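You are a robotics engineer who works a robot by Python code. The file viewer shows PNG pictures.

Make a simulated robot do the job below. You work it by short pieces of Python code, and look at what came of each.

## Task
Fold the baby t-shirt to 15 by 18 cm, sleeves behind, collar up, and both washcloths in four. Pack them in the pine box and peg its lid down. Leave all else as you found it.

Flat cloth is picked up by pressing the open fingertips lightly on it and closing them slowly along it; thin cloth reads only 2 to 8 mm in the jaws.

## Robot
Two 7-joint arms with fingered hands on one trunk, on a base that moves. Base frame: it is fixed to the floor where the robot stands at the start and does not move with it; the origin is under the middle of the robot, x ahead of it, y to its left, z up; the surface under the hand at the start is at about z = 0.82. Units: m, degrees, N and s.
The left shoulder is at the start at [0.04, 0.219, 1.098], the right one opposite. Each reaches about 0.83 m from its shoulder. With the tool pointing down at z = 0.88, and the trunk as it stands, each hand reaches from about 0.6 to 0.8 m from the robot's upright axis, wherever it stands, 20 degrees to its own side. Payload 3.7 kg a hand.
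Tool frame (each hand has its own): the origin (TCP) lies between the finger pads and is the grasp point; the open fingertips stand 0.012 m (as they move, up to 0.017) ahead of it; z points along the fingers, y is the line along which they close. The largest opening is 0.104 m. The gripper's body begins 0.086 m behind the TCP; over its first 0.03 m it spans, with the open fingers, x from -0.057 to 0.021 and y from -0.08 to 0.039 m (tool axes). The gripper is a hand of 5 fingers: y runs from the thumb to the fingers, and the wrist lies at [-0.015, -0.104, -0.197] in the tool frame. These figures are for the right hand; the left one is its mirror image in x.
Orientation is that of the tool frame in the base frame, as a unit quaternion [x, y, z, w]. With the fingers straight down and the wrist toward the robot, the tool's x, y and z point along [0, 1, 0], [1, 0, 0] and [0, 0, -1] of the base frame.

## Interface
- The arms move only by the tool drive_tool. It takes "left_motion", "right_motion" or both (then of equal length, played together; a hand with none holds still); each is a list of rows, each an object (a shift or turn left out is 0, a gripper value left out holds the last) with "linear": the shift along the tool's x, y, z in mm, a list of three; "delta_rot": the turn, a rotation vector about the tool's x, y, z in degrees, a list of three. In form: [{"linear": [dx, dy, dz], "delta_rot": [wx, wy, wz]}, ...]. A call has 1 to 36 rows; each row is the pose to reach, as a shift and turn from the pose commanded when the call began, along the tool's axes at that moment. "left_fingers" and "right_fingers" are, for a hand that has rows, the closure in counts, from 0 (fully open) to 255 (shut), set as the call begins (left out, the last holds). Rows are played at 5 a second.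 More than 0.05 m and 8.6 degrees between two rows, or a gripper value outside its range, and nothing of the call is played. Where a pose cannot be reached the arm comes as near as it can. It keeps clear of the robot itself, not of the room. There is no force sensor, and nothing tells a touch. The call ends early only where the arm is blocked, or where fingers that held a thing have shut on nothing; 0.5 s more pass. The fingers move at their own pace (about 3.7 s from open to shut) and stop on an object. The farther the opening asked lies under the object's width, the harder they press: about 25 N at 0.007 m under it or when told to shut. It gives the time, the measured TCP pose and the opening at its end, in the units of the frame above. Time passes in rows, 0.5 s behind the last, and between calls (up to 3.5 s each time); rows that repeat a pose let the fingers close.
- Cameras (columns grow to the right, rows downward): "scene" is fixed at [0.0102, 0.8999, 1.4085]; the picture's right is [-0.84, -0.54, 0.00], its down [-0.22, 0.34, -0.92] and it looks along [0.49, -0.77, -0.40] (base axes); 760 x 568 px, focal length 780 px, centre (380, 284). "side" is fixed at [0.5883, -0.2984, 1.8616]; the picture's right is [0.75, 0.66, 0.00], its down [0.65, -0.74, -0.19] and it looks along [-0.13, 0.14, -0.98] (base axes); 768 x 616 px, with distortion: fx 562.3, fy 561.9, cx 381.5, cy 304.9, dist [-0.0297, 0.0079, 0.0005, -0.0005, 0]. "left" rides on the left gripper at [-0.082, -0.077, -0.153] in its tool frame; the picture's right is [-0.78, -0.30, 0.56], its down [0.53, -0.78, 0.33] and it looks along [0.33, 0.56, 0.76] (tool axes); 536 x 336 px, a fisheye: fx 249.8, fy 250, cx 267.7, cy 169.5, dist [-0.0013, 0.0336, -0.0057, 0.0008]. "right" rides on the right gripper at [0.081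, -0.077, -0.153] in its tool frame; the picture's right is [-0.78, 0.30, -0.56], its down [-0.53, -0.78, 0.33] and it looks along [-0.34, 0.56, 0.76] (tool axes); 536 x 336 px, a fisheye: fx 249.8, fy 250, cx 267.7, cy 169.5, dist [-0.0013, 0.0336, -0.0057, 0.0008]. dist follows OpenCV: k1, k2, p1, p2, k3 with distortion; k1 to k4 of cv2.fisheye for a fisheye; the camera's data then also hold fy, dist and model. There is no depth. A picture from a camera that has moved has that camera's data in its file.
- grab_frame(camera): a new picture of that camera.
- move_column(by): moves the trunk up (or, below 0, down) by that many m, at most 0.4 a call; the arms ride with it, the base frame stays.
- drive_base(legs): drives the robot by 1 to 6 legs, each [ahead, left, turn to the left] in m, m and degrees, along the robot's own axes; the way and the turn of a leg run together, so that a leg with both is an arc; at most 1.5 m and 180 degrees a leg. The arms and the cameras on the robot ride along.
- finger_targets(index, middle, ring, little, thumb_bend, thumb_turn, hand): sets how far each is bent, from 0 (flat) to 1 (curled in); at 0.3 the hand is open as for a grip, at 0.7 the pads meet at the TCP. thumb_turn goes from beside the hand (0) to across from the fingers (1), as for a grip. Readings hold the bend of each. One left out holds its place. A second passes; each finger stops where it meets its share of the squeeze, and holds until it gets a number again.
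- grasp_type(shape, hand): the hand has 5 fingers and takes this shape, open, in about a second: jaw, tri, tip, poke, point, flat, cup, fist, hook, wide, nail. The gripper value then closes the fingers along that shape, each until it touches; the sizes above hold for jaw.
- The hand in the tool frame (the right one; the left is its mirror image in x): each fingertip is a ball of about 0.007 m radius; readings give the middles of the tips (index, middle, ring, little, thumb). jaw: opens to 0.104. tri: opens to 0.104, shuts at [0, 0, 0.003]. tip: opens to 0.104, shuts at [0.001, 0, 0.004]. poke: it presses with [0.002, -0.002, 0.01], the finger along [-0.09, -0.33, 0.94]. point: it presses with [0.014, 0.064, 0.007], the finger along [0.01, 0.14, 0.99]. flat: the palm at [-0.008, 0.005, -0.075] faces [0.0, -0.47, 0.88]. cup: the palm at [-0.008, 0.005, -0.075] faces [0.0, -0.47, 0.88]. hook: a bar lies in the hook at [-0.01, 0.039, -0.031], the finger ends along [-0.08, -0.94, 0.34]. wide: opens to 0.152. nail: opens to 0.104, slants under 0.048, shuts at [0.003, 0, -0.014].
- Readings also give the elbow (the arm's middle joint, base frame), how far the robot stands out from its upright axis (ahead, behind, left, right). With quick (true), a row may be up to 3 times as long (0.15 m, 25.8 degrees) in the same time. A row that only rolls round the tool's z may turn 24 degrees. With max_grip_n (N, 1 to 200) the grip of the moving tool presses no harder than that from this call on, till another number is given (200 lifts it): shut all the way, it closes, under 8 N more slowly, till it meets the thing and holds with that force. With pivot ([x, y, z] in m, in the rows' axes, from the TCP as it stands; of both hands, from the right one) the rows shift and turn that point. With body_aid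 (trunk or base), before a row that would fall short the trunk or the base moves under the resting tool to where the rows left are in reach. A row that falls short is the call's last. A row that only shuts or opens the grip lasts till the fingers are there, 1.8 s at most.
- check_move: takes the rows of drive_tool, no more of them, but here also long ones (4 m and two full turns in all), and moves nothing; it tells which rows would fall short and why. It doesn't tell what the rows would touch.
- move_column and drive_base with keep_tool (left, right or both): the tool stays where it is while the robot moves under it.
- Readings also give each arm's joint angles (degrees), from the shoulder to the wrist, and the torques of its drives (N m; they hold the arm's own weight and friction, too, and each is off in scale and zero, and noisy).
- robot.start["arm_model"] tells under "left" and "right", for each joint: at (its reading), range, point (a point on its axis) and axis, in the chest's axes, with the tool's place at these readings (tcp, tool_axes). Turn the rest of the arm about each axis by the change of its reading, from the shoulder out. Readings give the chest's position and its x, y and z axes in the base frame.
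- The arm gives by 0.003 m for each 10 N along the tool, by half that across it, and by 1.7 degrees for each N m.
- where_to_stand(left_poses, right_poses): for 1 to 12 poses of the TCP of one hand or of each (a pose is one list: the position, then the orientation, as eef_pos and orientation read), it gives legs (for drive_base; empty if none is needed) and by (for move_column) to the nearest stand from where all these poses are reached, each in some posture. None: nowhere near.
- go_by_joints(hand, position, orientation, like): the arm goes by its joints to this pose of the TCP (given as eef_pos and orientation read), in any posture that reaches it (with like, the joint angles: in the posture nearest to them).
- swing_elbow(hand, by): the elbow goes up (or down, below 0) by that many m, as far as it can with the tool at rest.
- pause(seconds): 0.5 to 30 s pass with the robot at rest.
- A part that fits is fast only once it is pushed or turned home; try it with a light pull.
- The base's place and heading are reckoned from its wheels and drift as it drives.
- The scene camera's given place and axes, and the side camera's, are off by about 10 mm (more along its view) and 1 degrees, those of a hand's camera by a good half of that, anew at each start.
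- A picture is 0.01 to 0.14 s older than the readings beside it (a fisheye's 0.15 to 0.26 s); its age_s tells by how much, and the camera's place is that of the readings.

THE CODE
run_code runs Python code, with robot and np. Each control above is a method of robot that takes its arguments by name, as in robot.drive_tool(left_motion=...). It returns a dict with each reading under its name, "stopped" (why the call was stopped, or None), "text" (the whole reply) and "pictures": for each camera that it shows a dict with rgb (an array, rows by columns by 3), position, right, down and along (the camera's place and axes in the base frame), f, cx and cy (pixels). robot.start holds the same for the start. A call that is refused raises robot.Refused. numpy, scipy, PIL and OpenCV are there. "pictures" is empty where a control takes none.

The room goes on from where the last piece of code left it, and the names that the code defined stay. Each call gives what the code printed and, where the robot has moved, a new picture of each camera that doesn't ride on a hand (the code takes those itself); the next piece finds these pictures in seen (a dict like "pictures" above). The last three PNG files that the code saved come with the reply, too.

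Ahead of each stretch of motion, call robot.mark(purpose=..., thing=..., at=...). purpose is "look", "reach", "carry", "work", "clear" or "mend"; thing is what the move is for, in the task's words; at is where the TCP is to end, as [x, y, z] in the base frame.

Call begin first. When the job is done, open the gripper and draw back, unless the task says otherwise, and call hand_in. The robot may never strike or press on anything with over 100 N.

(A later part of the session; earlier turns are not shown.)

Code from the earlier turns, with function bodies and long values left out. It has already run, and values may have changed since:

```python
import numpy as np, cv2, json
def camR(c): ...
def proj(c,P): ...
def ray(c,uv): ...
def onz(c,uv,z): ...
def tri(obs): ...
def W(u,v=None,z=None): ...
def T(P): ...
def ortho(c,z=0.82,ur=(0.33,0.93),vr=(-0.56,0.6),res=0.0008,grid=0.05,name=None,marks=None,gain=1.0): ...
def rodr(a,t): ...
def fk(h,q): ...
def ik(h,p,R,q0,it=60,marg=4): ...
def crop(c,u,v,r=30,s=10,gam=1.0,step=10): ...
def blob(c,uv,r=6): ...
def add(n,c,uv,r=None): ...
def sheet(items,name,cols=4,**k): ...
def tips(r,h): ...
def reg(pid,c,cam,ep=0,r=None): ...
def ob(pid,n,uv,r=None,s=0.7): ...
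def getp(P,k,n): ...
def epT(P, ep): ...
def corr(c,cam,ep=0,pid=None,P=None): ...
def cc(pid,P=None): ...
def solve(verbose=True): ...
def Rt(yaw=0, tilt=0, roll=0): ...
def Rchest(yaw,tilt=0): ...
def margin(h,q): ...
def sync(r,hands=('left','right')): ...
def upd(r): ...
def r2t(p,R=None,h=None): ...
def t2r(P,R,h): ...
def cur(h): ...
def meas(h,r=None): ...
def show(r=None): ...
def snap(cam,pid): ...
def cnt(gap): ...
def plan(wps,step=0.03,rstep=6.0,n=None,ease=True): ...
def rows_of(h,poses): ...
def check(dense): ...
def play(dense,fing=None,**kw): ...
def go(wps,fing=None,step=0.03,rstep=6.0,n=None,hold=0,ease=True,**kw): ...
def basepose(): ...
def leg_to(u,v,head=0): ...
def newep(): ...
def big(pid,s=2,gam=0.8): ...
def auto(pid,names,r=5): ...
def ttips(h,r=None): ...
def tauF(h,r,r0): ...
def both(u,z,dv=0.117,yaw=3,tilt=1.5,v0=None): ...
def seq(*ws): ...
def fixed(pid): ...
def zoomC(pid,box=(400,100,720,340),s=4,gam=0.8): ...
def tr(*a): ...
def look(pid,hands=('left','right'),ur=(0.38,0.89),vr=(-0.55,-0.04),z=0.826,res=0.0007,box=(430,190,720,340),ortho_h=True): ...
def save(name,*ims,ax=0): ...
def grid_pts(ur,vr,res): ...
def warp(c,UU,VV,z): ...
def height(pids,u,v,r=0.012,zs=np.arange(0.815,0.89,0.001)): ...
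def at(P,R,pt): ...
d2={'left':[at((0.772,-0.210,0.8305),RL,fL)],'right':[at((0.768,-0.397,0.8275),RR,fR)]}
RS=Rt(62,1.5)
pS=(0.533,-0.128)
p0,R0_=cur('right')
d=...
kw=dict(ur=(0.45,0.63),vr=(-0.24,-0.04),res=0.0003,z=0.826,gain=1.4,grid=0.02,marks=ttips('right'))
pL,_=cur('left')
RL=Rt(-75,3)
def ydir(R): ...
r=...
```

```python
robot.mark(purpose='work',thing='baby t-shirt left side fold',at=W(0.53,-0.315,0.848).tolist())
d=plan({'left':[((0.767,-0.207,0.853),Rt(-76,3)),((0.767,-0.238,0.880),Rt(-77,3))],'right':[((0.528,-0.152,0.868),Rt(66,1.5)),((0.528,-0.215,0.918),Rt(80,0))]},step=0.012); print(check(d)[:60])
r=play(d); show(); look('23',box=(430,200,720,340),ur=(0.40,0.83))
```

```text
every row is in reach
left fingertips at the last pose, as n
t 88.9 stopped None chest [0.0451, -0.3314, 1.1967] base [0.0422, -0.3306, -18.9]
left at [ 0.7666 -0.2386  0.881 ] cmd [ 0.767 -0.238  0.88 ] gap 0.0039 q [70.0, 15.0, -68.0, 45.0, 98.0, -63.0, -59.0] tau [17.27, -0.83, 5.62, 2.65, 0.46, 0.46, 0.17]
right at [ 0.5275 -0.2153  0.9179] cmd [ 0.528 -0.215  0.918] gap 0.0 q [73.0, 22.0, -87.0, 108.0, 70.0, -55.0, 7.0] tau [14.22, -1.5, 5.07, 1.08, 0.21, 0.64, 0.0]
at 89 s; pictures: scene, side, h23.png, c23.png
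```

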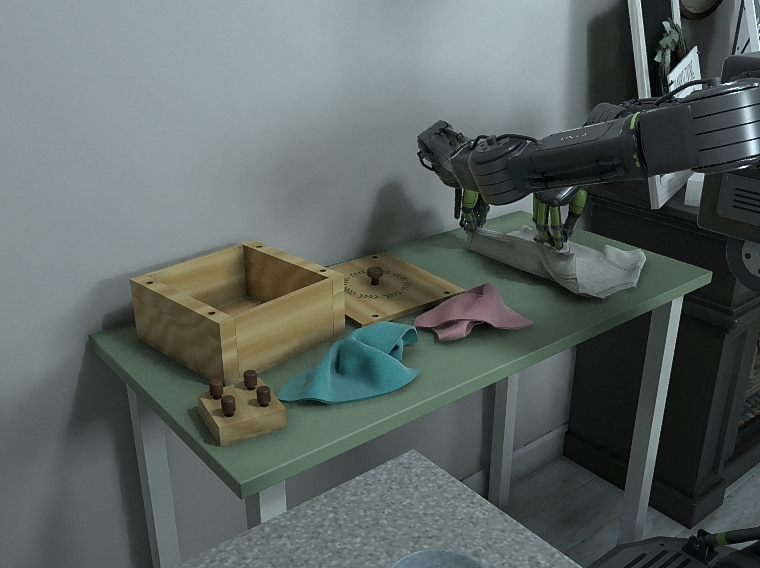

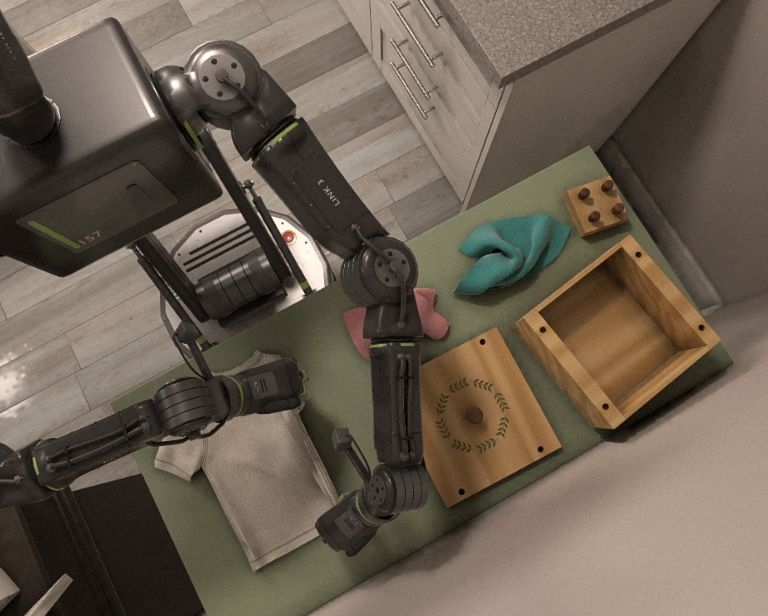

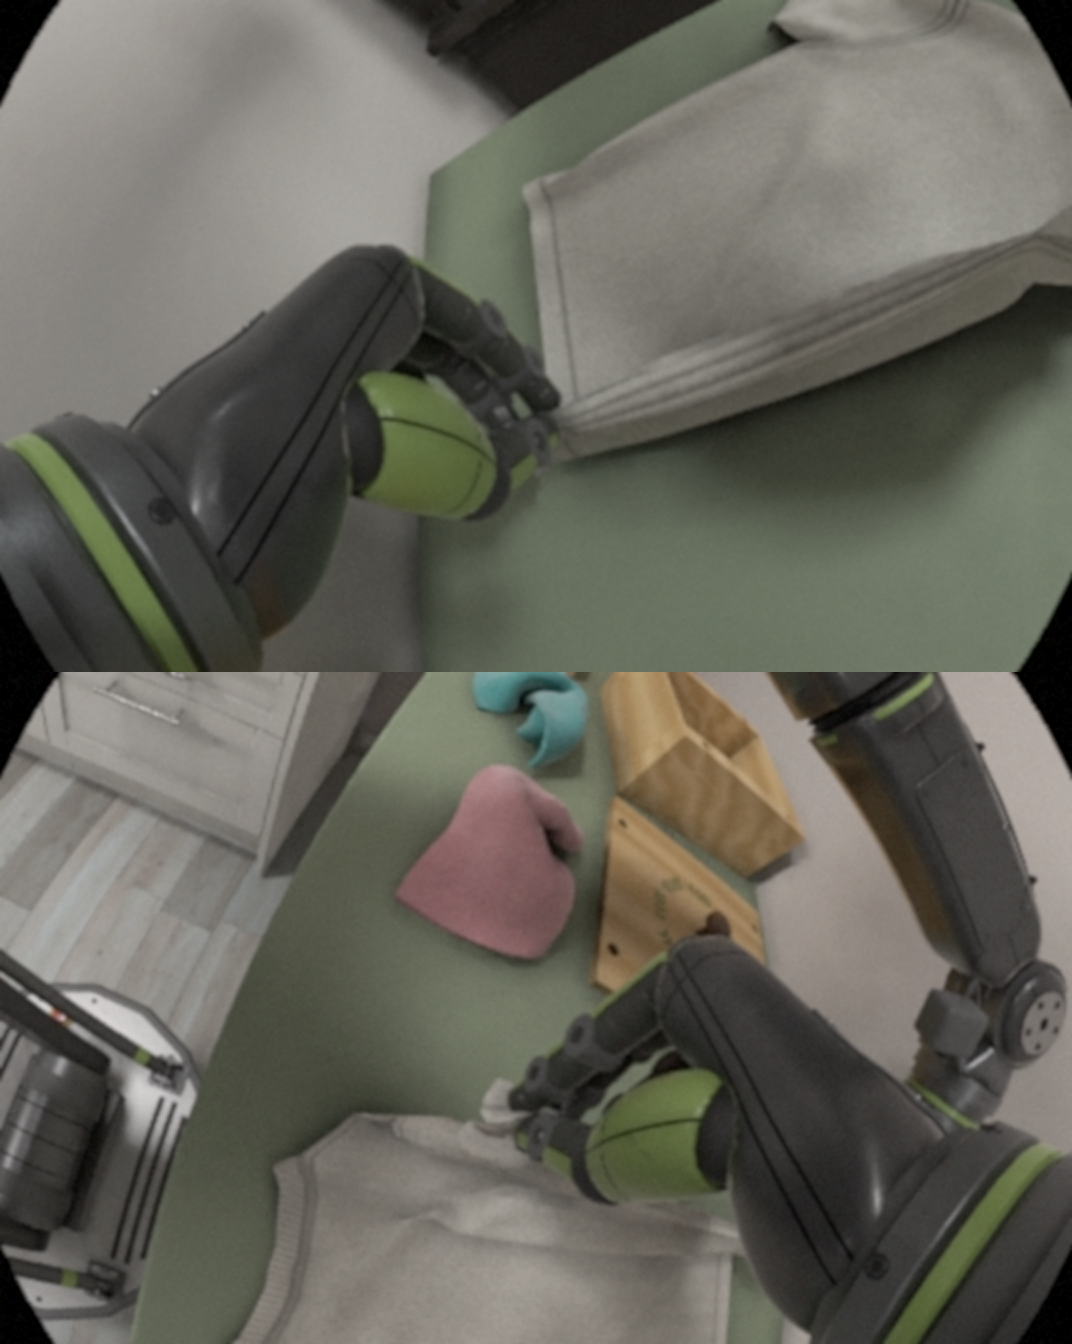

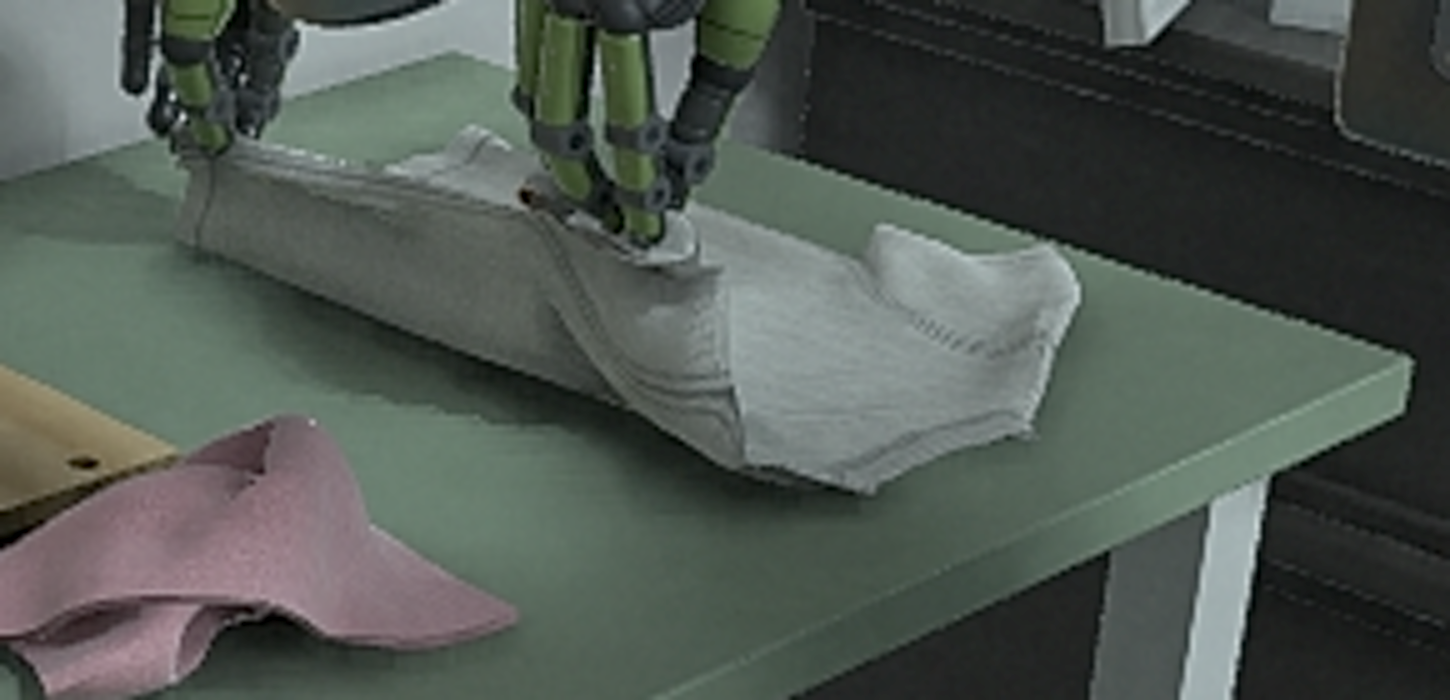

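```python
d=plan({'left':[((0.767,-0.256,0.878),Rt(-78,3)),((0.767,-0.262,0.862),Rt(-78,3)),((0.767,-0.263,0.848),Rt(-78,3))],'right':[((0.528,-0.27,0.912),Rt(92,0)),((0.528,-0.303,0.88),Rt(100,0)),((0.528,-0.314,0.852),Rt(103,0))]},step=0.012); print(check(d)[:60])
r=play(d); show(); look('24',box=(430,200,720,340),ur=(0.40,0.83),vr=(-0.53,-0.13))
save('a.png',ortho(cc('S24'),ur=(0.40,0.83),vr=(-0.53,-0.13),res=0.0005,z=0.83,grid=0.02,gain=1.25),ortho(cc('L24'),ur=(0.40,0.83),vr=(-0.53,-0.13),res=0.0005,z=0.83,grid=0.02,gain=1.25),ax=1)
```

```text
every row is in reach
left fingertips at the last pose, as n
t 92.4 stopped None chest [0.0445, -0.3319, 1.1977] base [0.0422, -0.3306, -18.9]
left at [ 0.7669 -0.2634  0.8496] cmd [ 0.767 -0.263  0.848] gap 0.0039 q [68.0, 9.0, -68.0, 37.0, 98.0, -62.0, -64.0] tau [16.78, -2.11, 4.99, 2.79, 0.53, 0.36, 0.14]
right at [ 0.5273 -0.3149  0.8518] cmd [ 0.528 -0.314  0.852] gap 0.0 q [66.0, 34.0, -87.0, 102.0, 93.0, -55.0, -44.0] tau [14.2, -0.25, 4.74, 1.54, 0.69, 0.4, 0.04]
at 92 s; pictures: scene, side, h24.png, c24.png, a.png
```

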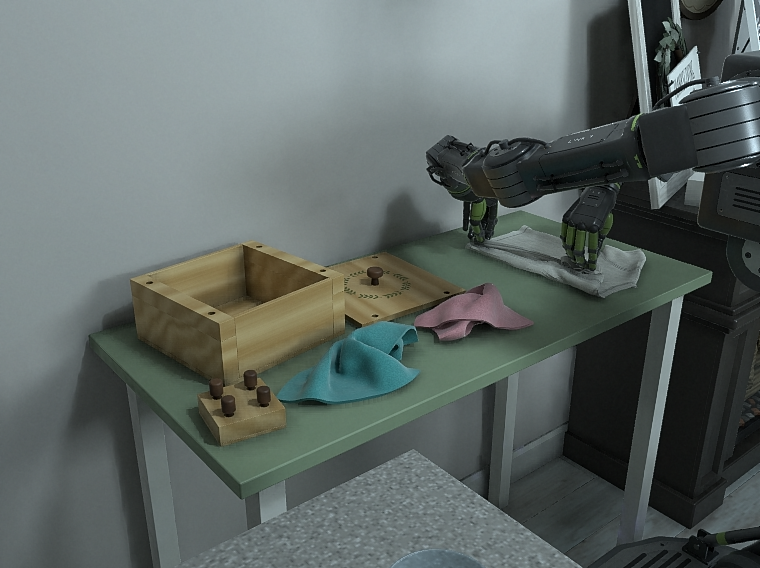

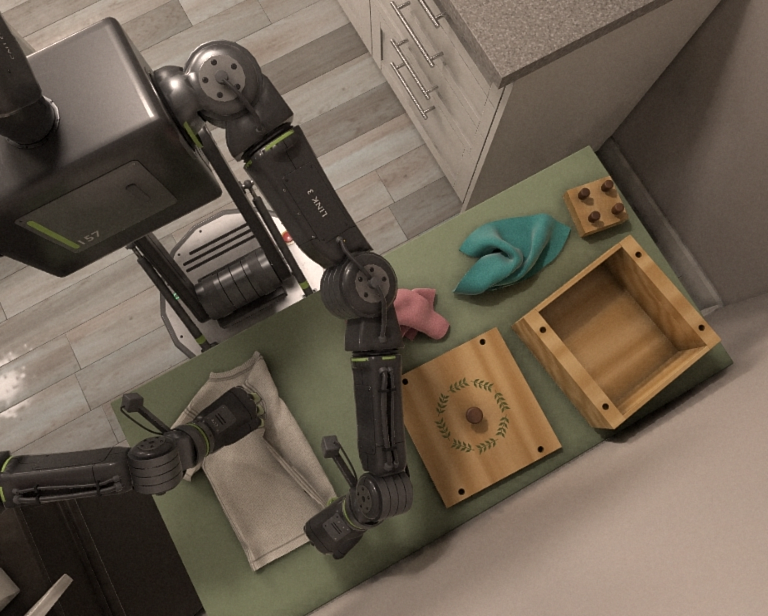

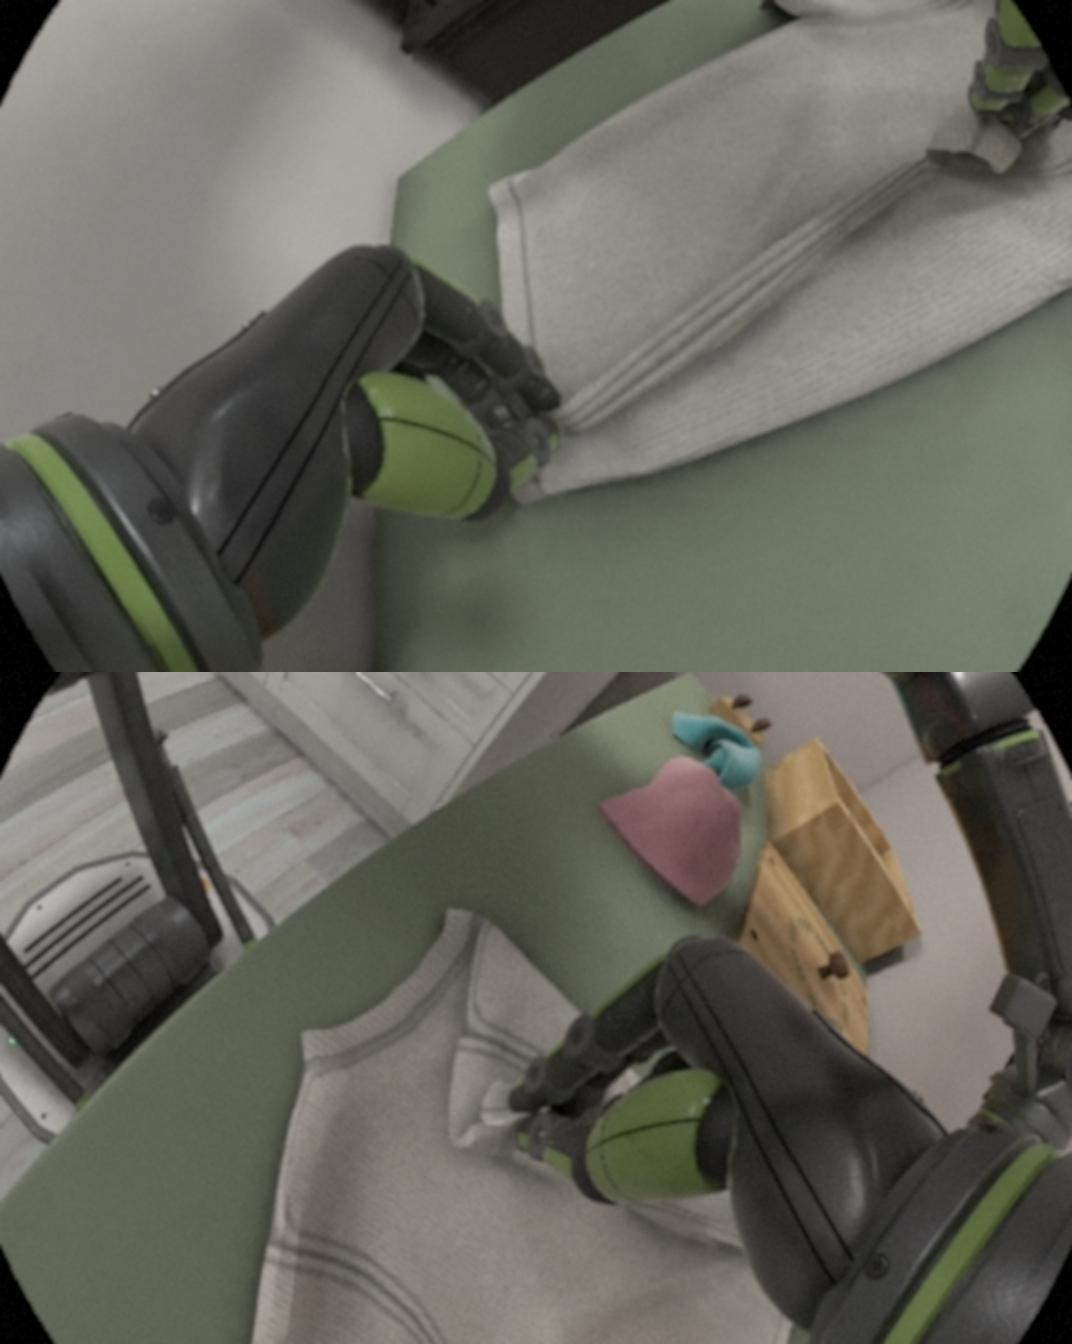

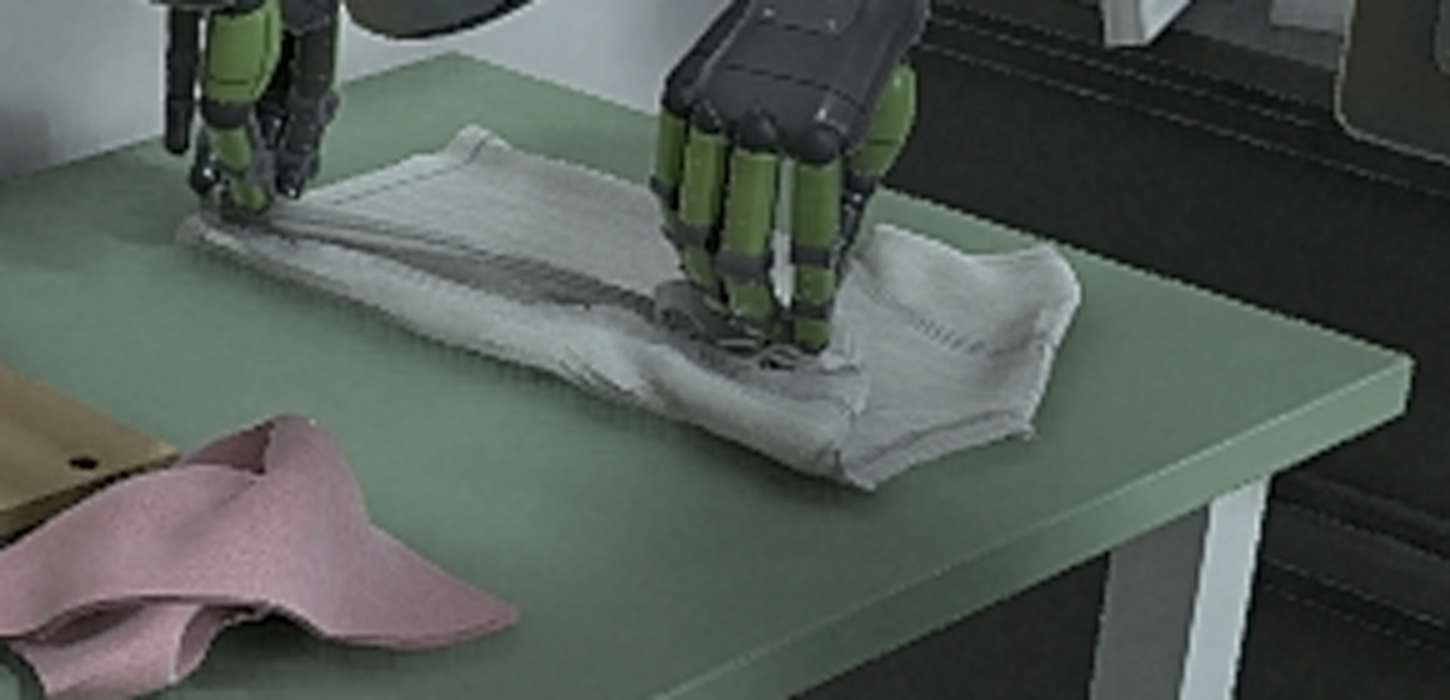

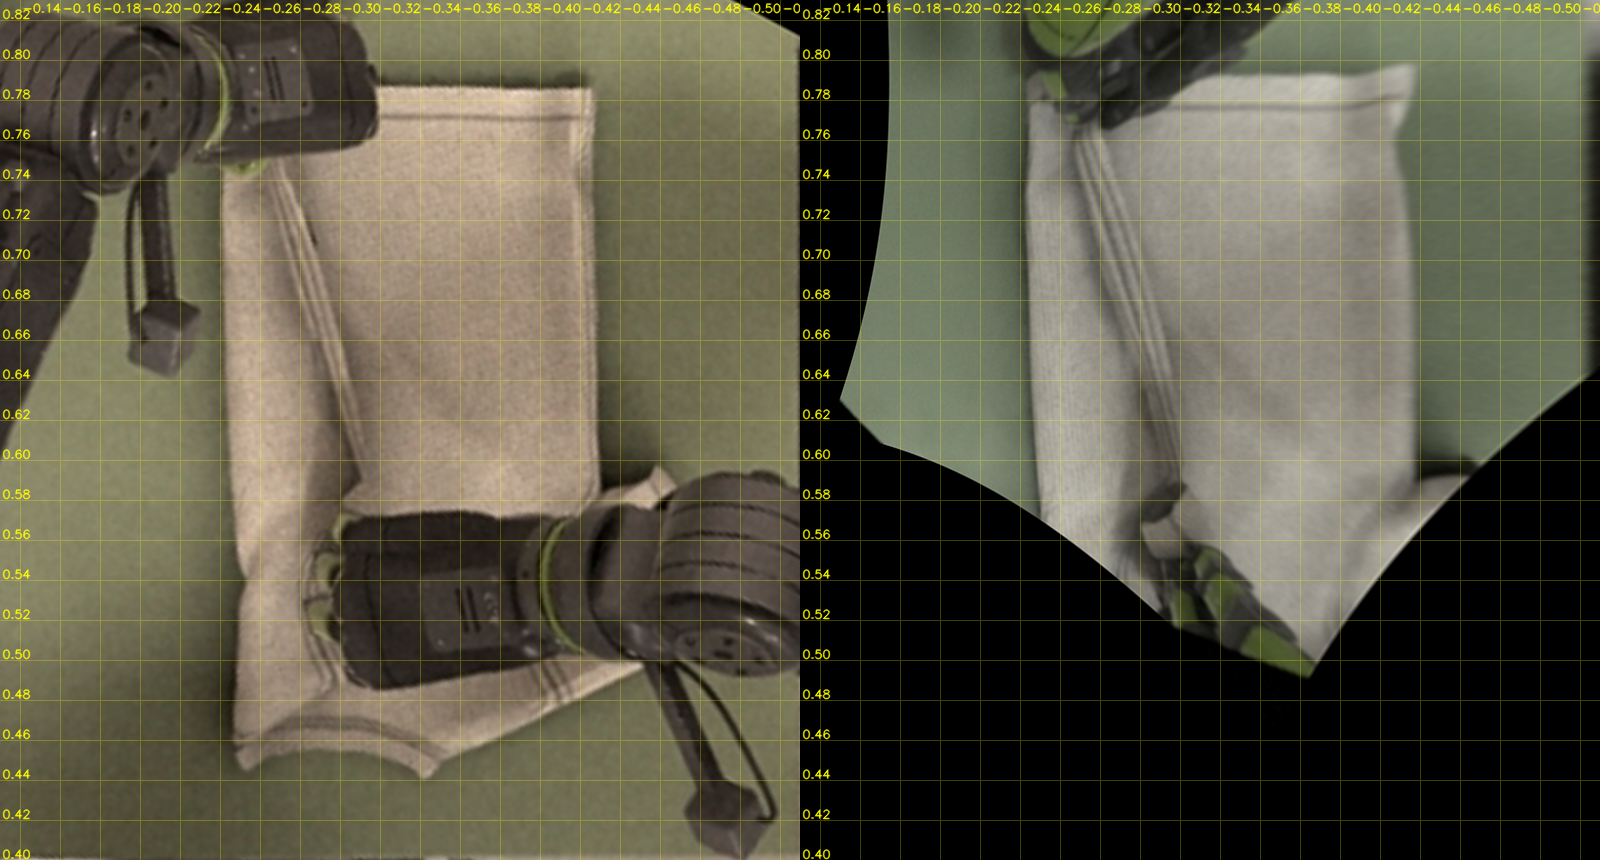

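```python
d=plan({'left':[((0.767,-0.250,0.860),Rt(-78,-5)),((0.767,-0.242,0.852),Rt(-78,-10)),((0.767,-0.241,0.846),Rt(-78,-12))],'right':[((0.528,-0.295,0.872),Rt(103,2)),((0.528,-0.280,0.864),Rt(103,6)),((0.528,-0.278,0.850),Rt(103,8))]},step=0.008,rstep=3); print(check(d)[:60])
r=play(d); show()
def look2(pid,hands=('left',),ur=(0.40,0.83),vr=(-0.53,-0.13),z=0.83,box=(430,200,720,340),res=0.0005,grid=0.02,hp=True):
    fixed(pid); kw=dict(ur=ur,vr=vr,res=res,z=z,grid=grid,gain=1.25); ims=[ortho(cc('S'+pid),**kw)]
    for h in hands: snap(h,h[0].upper()+pid); ims.append(ortho(cc(h[0].upper()+pid),**kw))
    save('a%s.png'%pid,*ims,ax=1)
    if box: save('c%s.png'%pid,zoomC(pid,box,5))
    if hp and hands: save('h%s.png'%pid,*[big(h[0].upper()+pid) for h in hands])
look2('25',hp=False)
```

```text
every row is in reach
left fingertips at the last pose, as n
t 95.2 stopped None chest [0.0447, -0.3322, 1.1969] base [0.0422, -0.3306, -18.9]
left at [ 0.7669 -0.2404  0.847 ] cmd [ 0.767 -0.241  0.846] gap 0.0039 q [73.0, 4.0, -74.0, 29.0, 90.0, -68.0, -59.0] tau [16.92, -1.75, 4.32, 2.25, 0.32, 0.31, 0.16]
right at [ 0.527  -0.2783  0.8503] cmd [ 0.528 -0.278  0.85 ] gap 0.0 q [62.0, 32.0, -85.0, 98.0, 98.0, -50.0, -50.0] tau [13.95, -0.22, 5.03, 1.82, 0.8, 0.42, -0.04]
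at 95 s; pictures: scene, side, a25.png, c25.png
```

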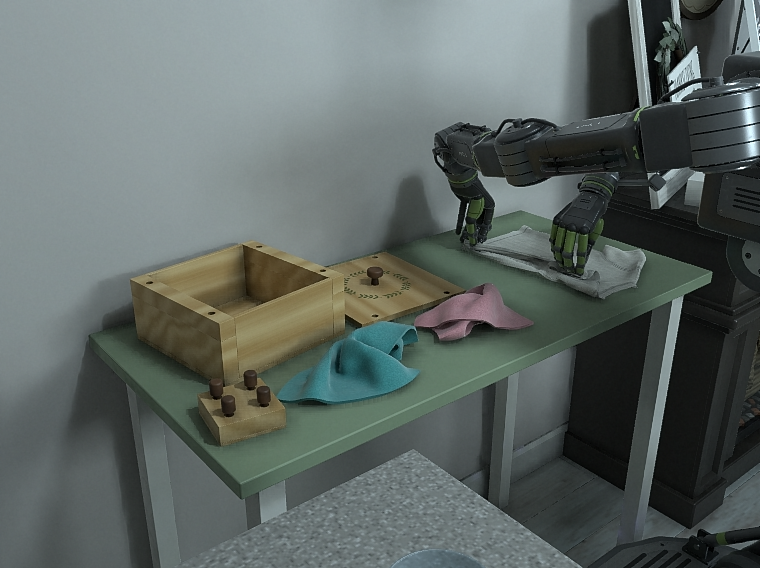

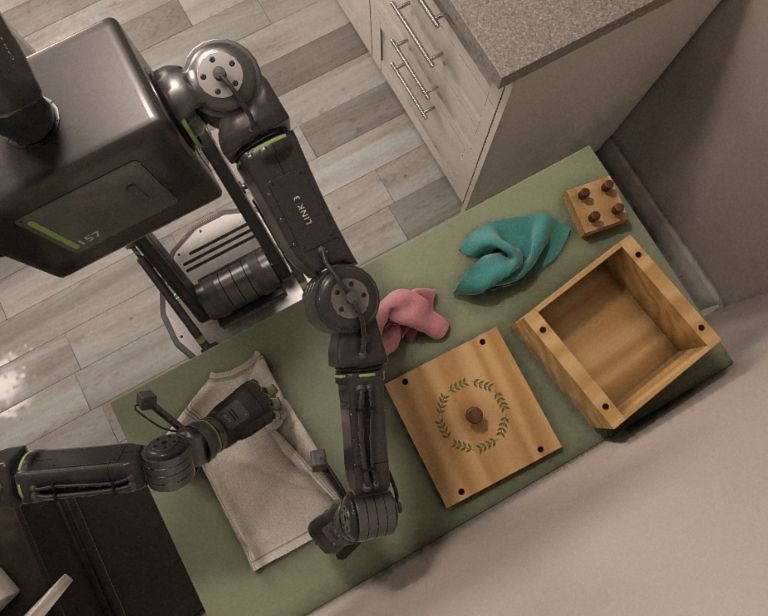

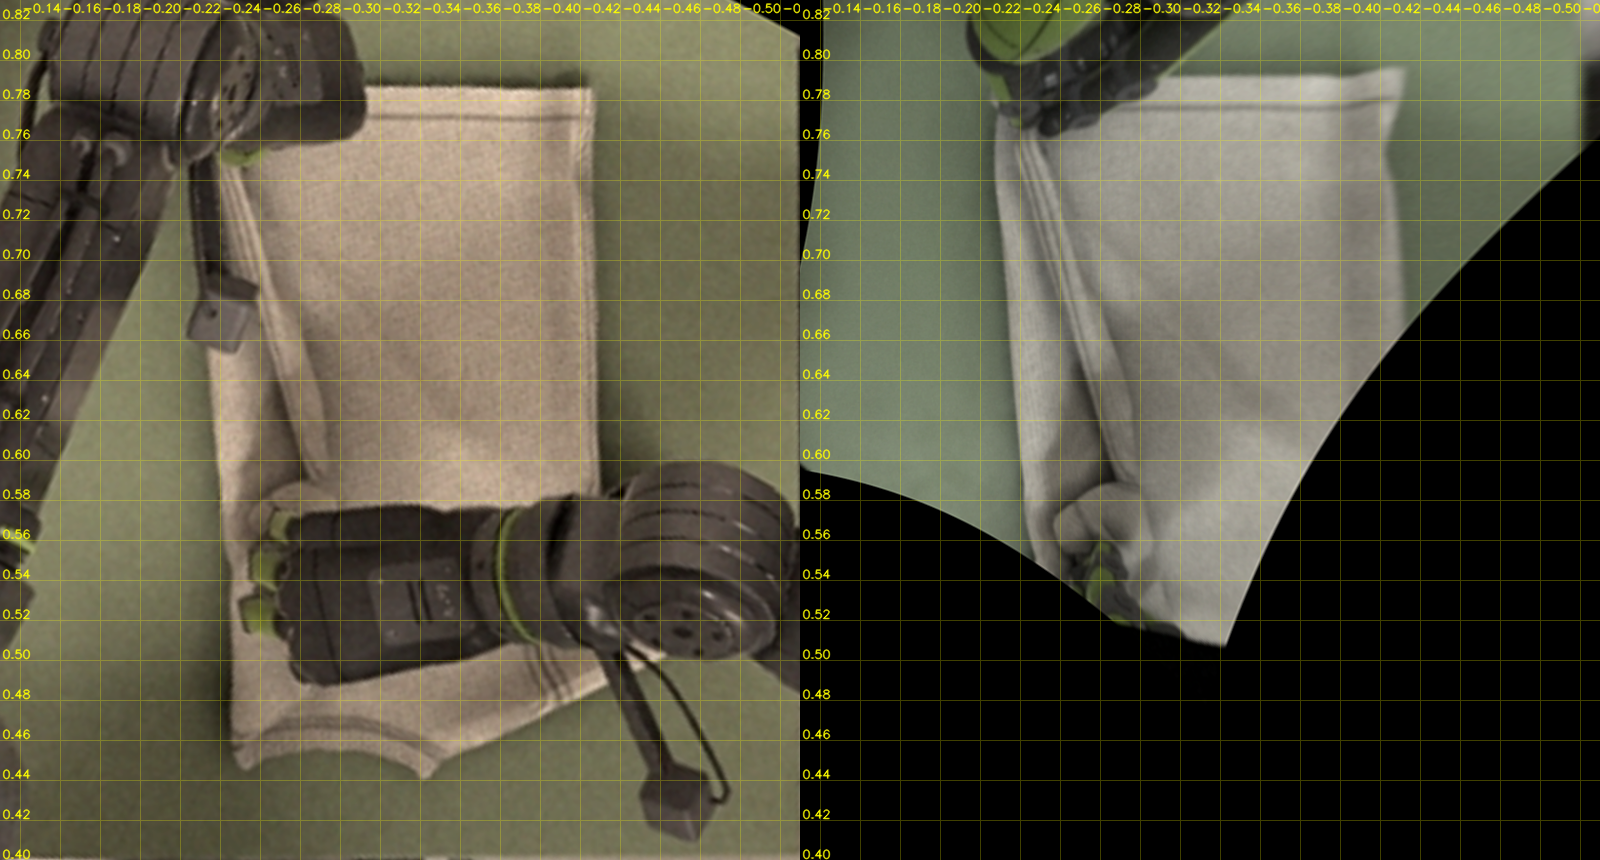

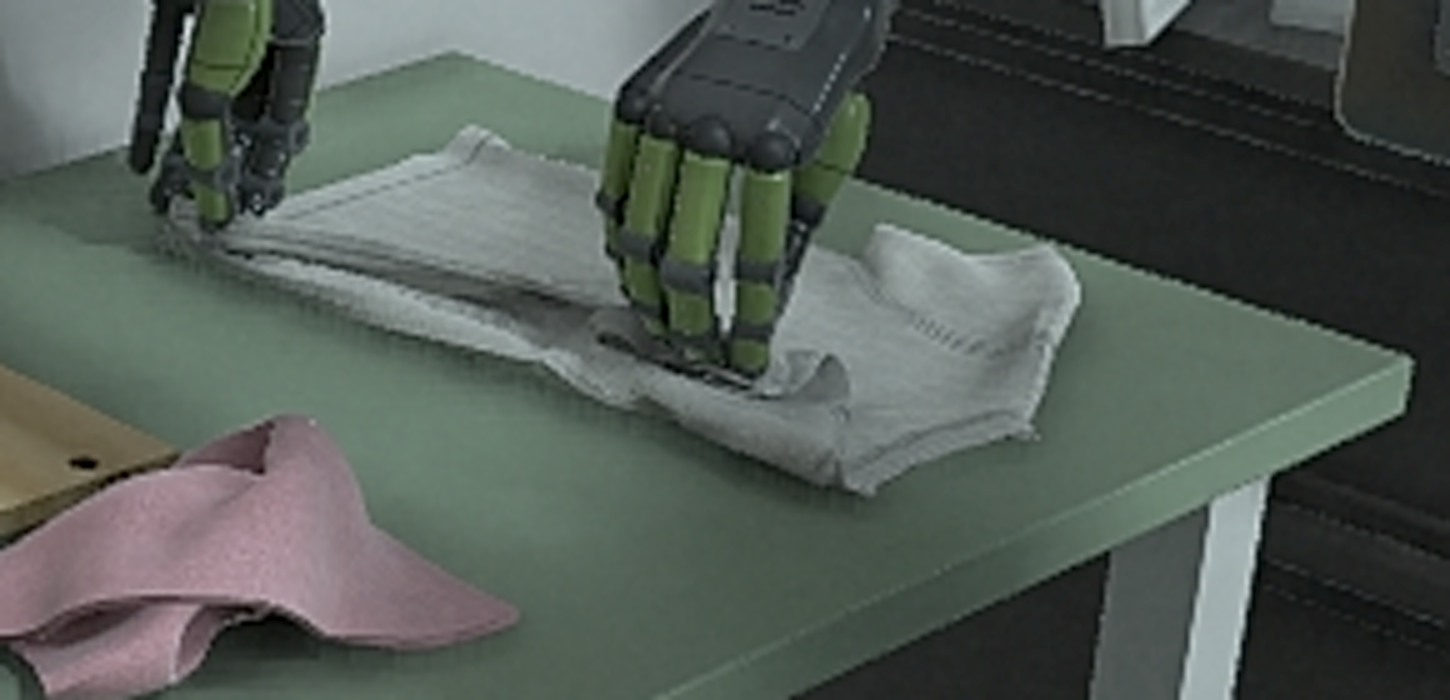

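```python
robot.mark(purpose='mend',thing='baby t-shirt left side fold',at=W(0.528,-0.28,0.85).tolist())
d=plan({'left':[((0.767,-0.236,0.858),Rt(-78,-6)),((0.767,-0.215,0.858),Rt(-77,0)),((0.767,-0.205,0.853),Rt(-76,2))],'right':[((0.528,-0.255,0.885),Rt(97,4)),((0.528,-0.195,0.888),Rt(82,0)),((0.528,-0.156,0.868),Rt(72,0))]},step=0.014); print(check(d)[:60])
r=play(d); fixed('26a')
d=plan({'left':[((0.767,-0.218,0.856),Rt(-77,0)),((0.767,-0.236,0.854),Rt(-78,-6)),((0.767,-0.243,0.847),Rt(-78,-10))],'right':[((0.528,-0.205,0.872),Rt(83,0)),((0.528,-0.258,0.868),Rt(97,3)),((0.528,-0.280,0.852),Rt(103,6))]},step=0.012)
r=play(d); show(); look2('26',hp=False); save('b.png',ortho(cc('S26a'),ur=(0.40,0.83),vr=(-0.53,-0.13),res=0.0007,z=0.83,grid=0.02,gain=1.25))
```

```text
every row is in reach
left fingertips at the last pose, as n
t 102.8 stopped None chest [0.0448, -0.3319, 1.1965] base [0.0422, -0.3306, -18.9]
left at [ 0.7666 -0.2431  0.8484] cmd [ 0.767 -0.243  0.847] gap 0.0018 q [73.0, 5.0, -74.0, 31.0, 92.0, -67.0, -59.0] tau [16.92, -1.52, 4.25, 1.89, 0.33, 0.3, 0.2]
right at [ 0.5273 -0.2804  0.852 ] cmd [ 0.528 -0.28   0.852] gap 0.0 q [66.0, 31.0, -88.0, 99.0, 98.0, -49.0, -48.0] tau [14.07, -0.66, 5.22, 1.44, 0.75, 0.43, -0.06]
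at 103 s; pictures: scene, side, a26.png, c26.png, b.png
```

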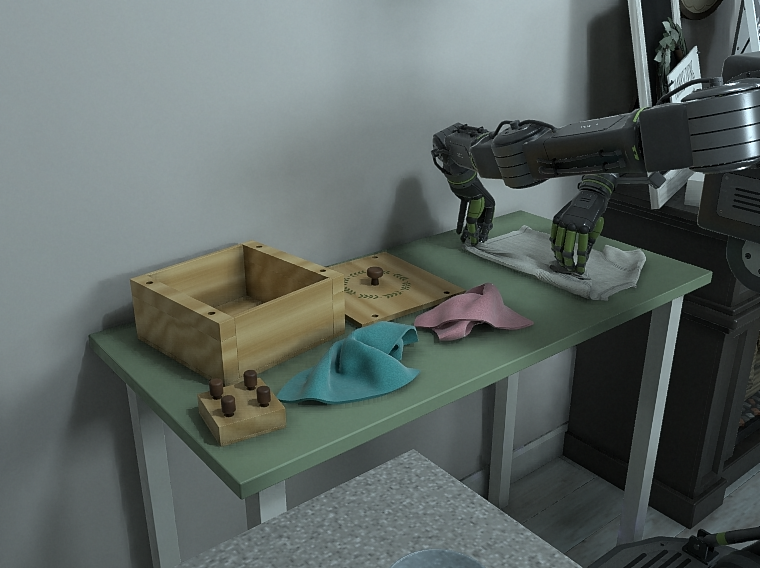

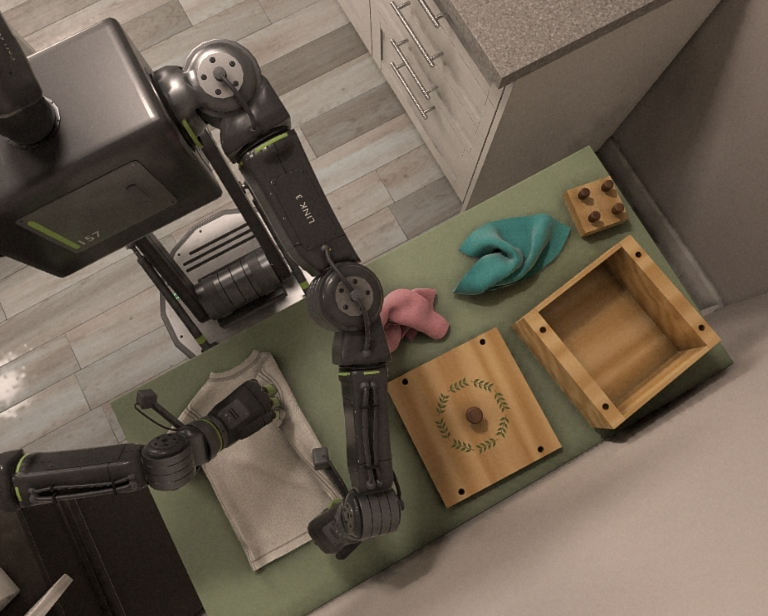

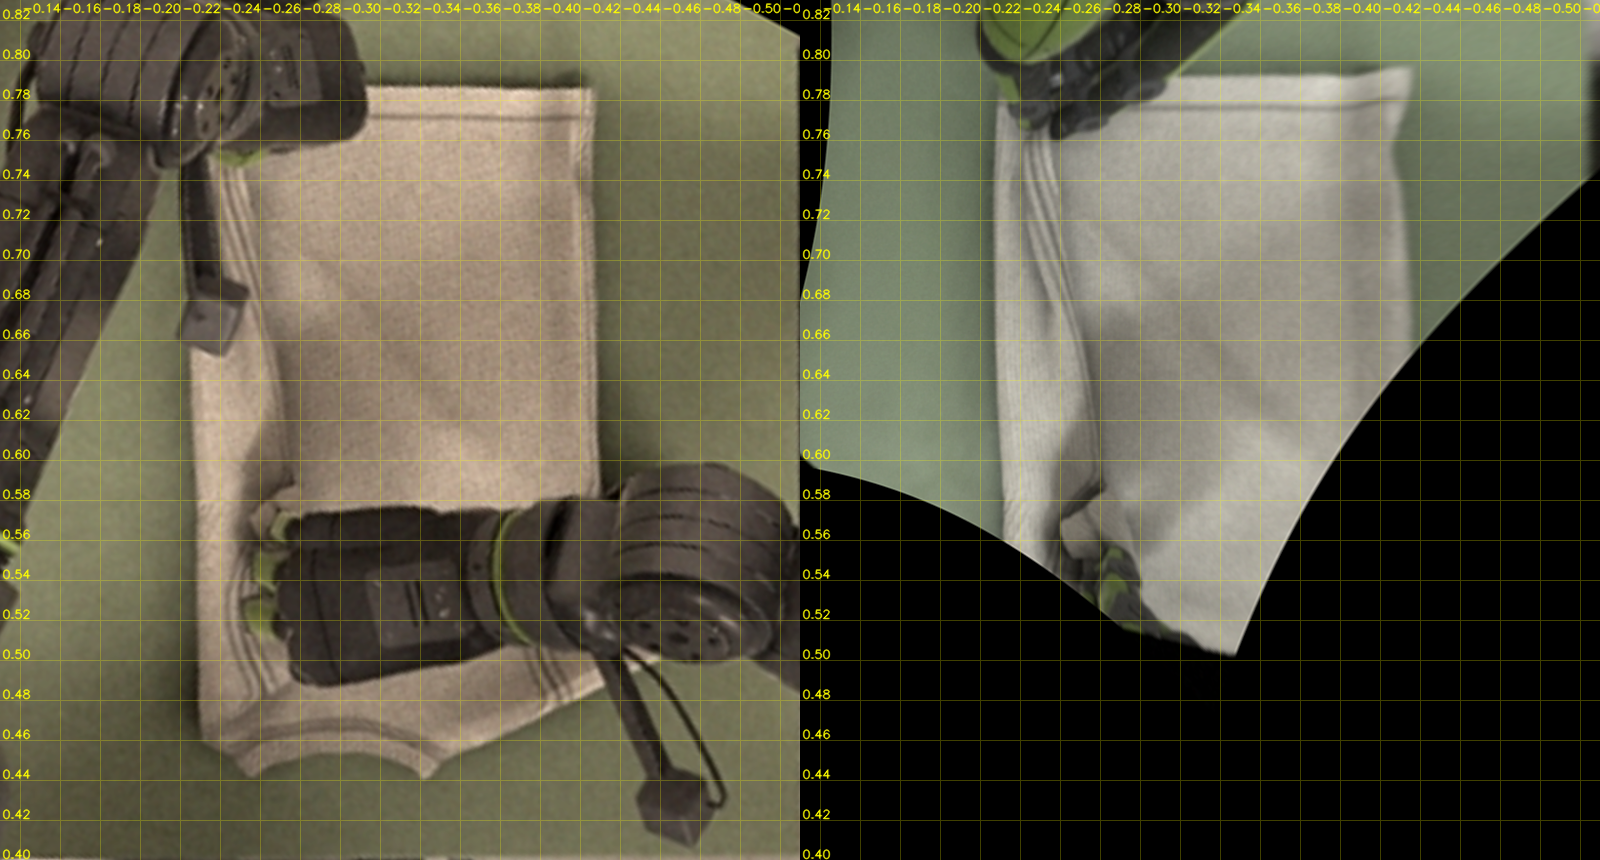

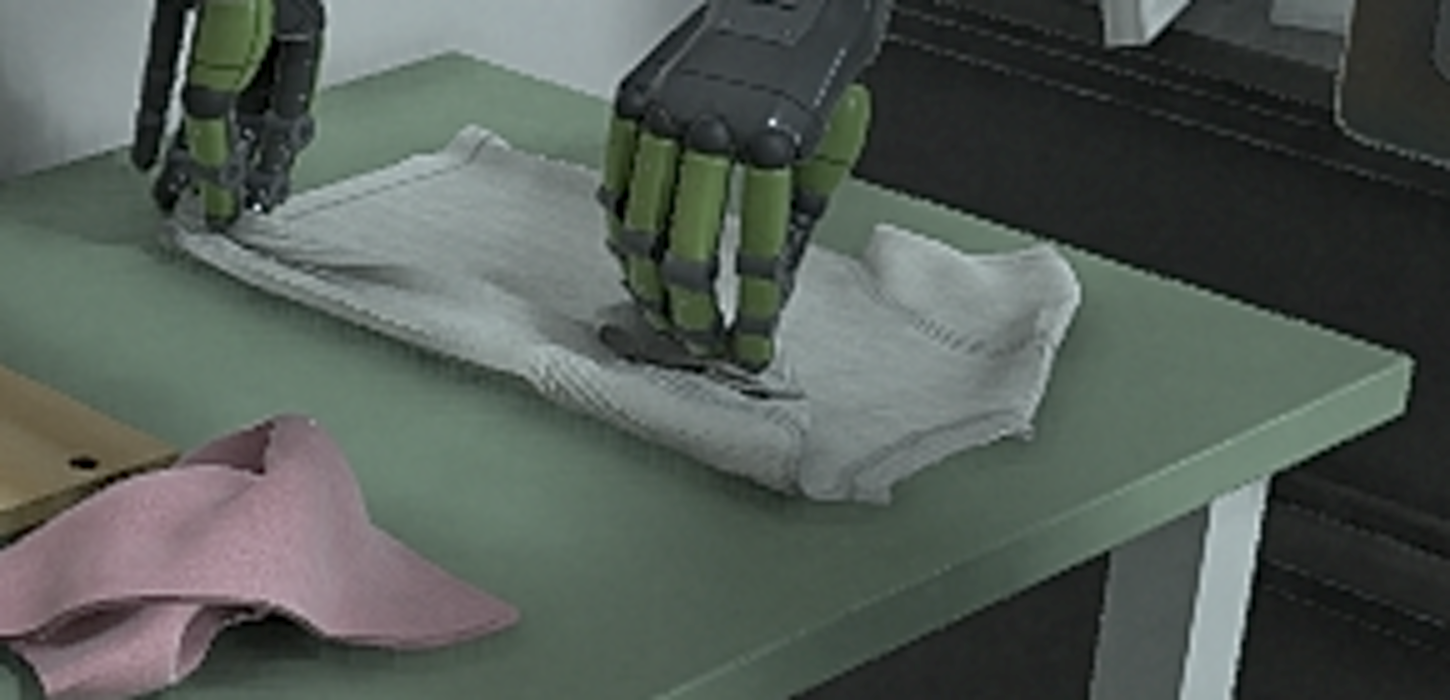

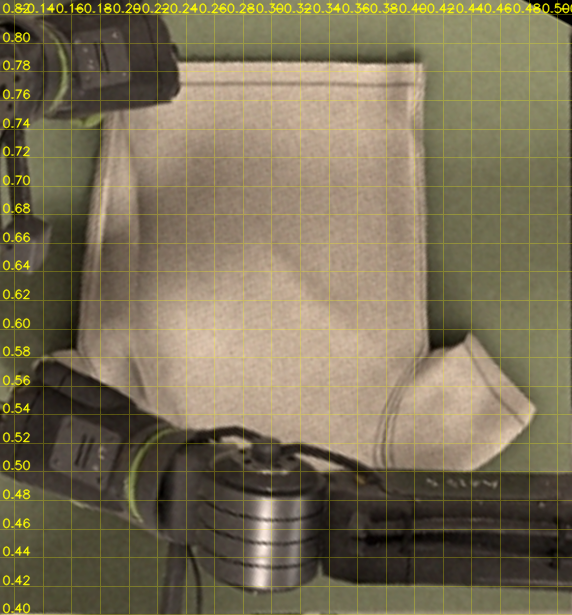

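```python
robot.mark(purpose='clear',thing='baby t-shirt left side fold',at=W(0.53,-0.33,0.9).tolist())
r=go({'left':[((0.768,-0.254,0.846),Rt(-76,-2))],'right':[((0.528,-0.291,0.849),Rt(100,0))]},n=5,fing={'left':cnt(0.028),'right':cnt(0.03)},ease=False)
d=plan({'left':[((0.766,-0.268,0.844),Rt(-72,3)),((0.764,-0.296,0.845),Rt(-68,4)),((0.75,-0.30,0.90),Rt(-65,0))],'right':[((0.530,-0.308,0.846),Rt(98,-3)),((0.534,-0.350,0.847),Rt(96,-3)),((0.535,-0.38,0.90),Rt(88,0))]},step=0.011,rstep=4); print(check(d)[:60])
r=play(d); show(); look2('27',hands=('left','right'))
```

```text
every row is in reach
left fingertips at the last pose, as n
t 108.3 stopped None chest [0.0444, -0.3323, 1.1965] base [0.0422, -0.3306, -18.9]
left at [ 0.7501 -0.3     0.9011] cmd [ 0.75 -0.3   0.9 ] gap 0.0283 q [73.0, 14.0, -75.0, 59.0, 87.0, -56.0, -28.0] tau [16.37, -2.37, 6.65, 1.79, 0.15, 0.73, 0.19]
right at [ 0.5341 -0.3805  0.8997] cmd [ 0.535 -0.38   0.9  ] gap 0.0311 q [74.0, 49.0, -89.0, 113.0, 93.0, -51.0, -30.0] tau [12.42, 0.48, 4.98, 0.79, 0.56, 0.51, -0.07]
at 108 s; pictures: scene, side, c27.png, h27.png
```

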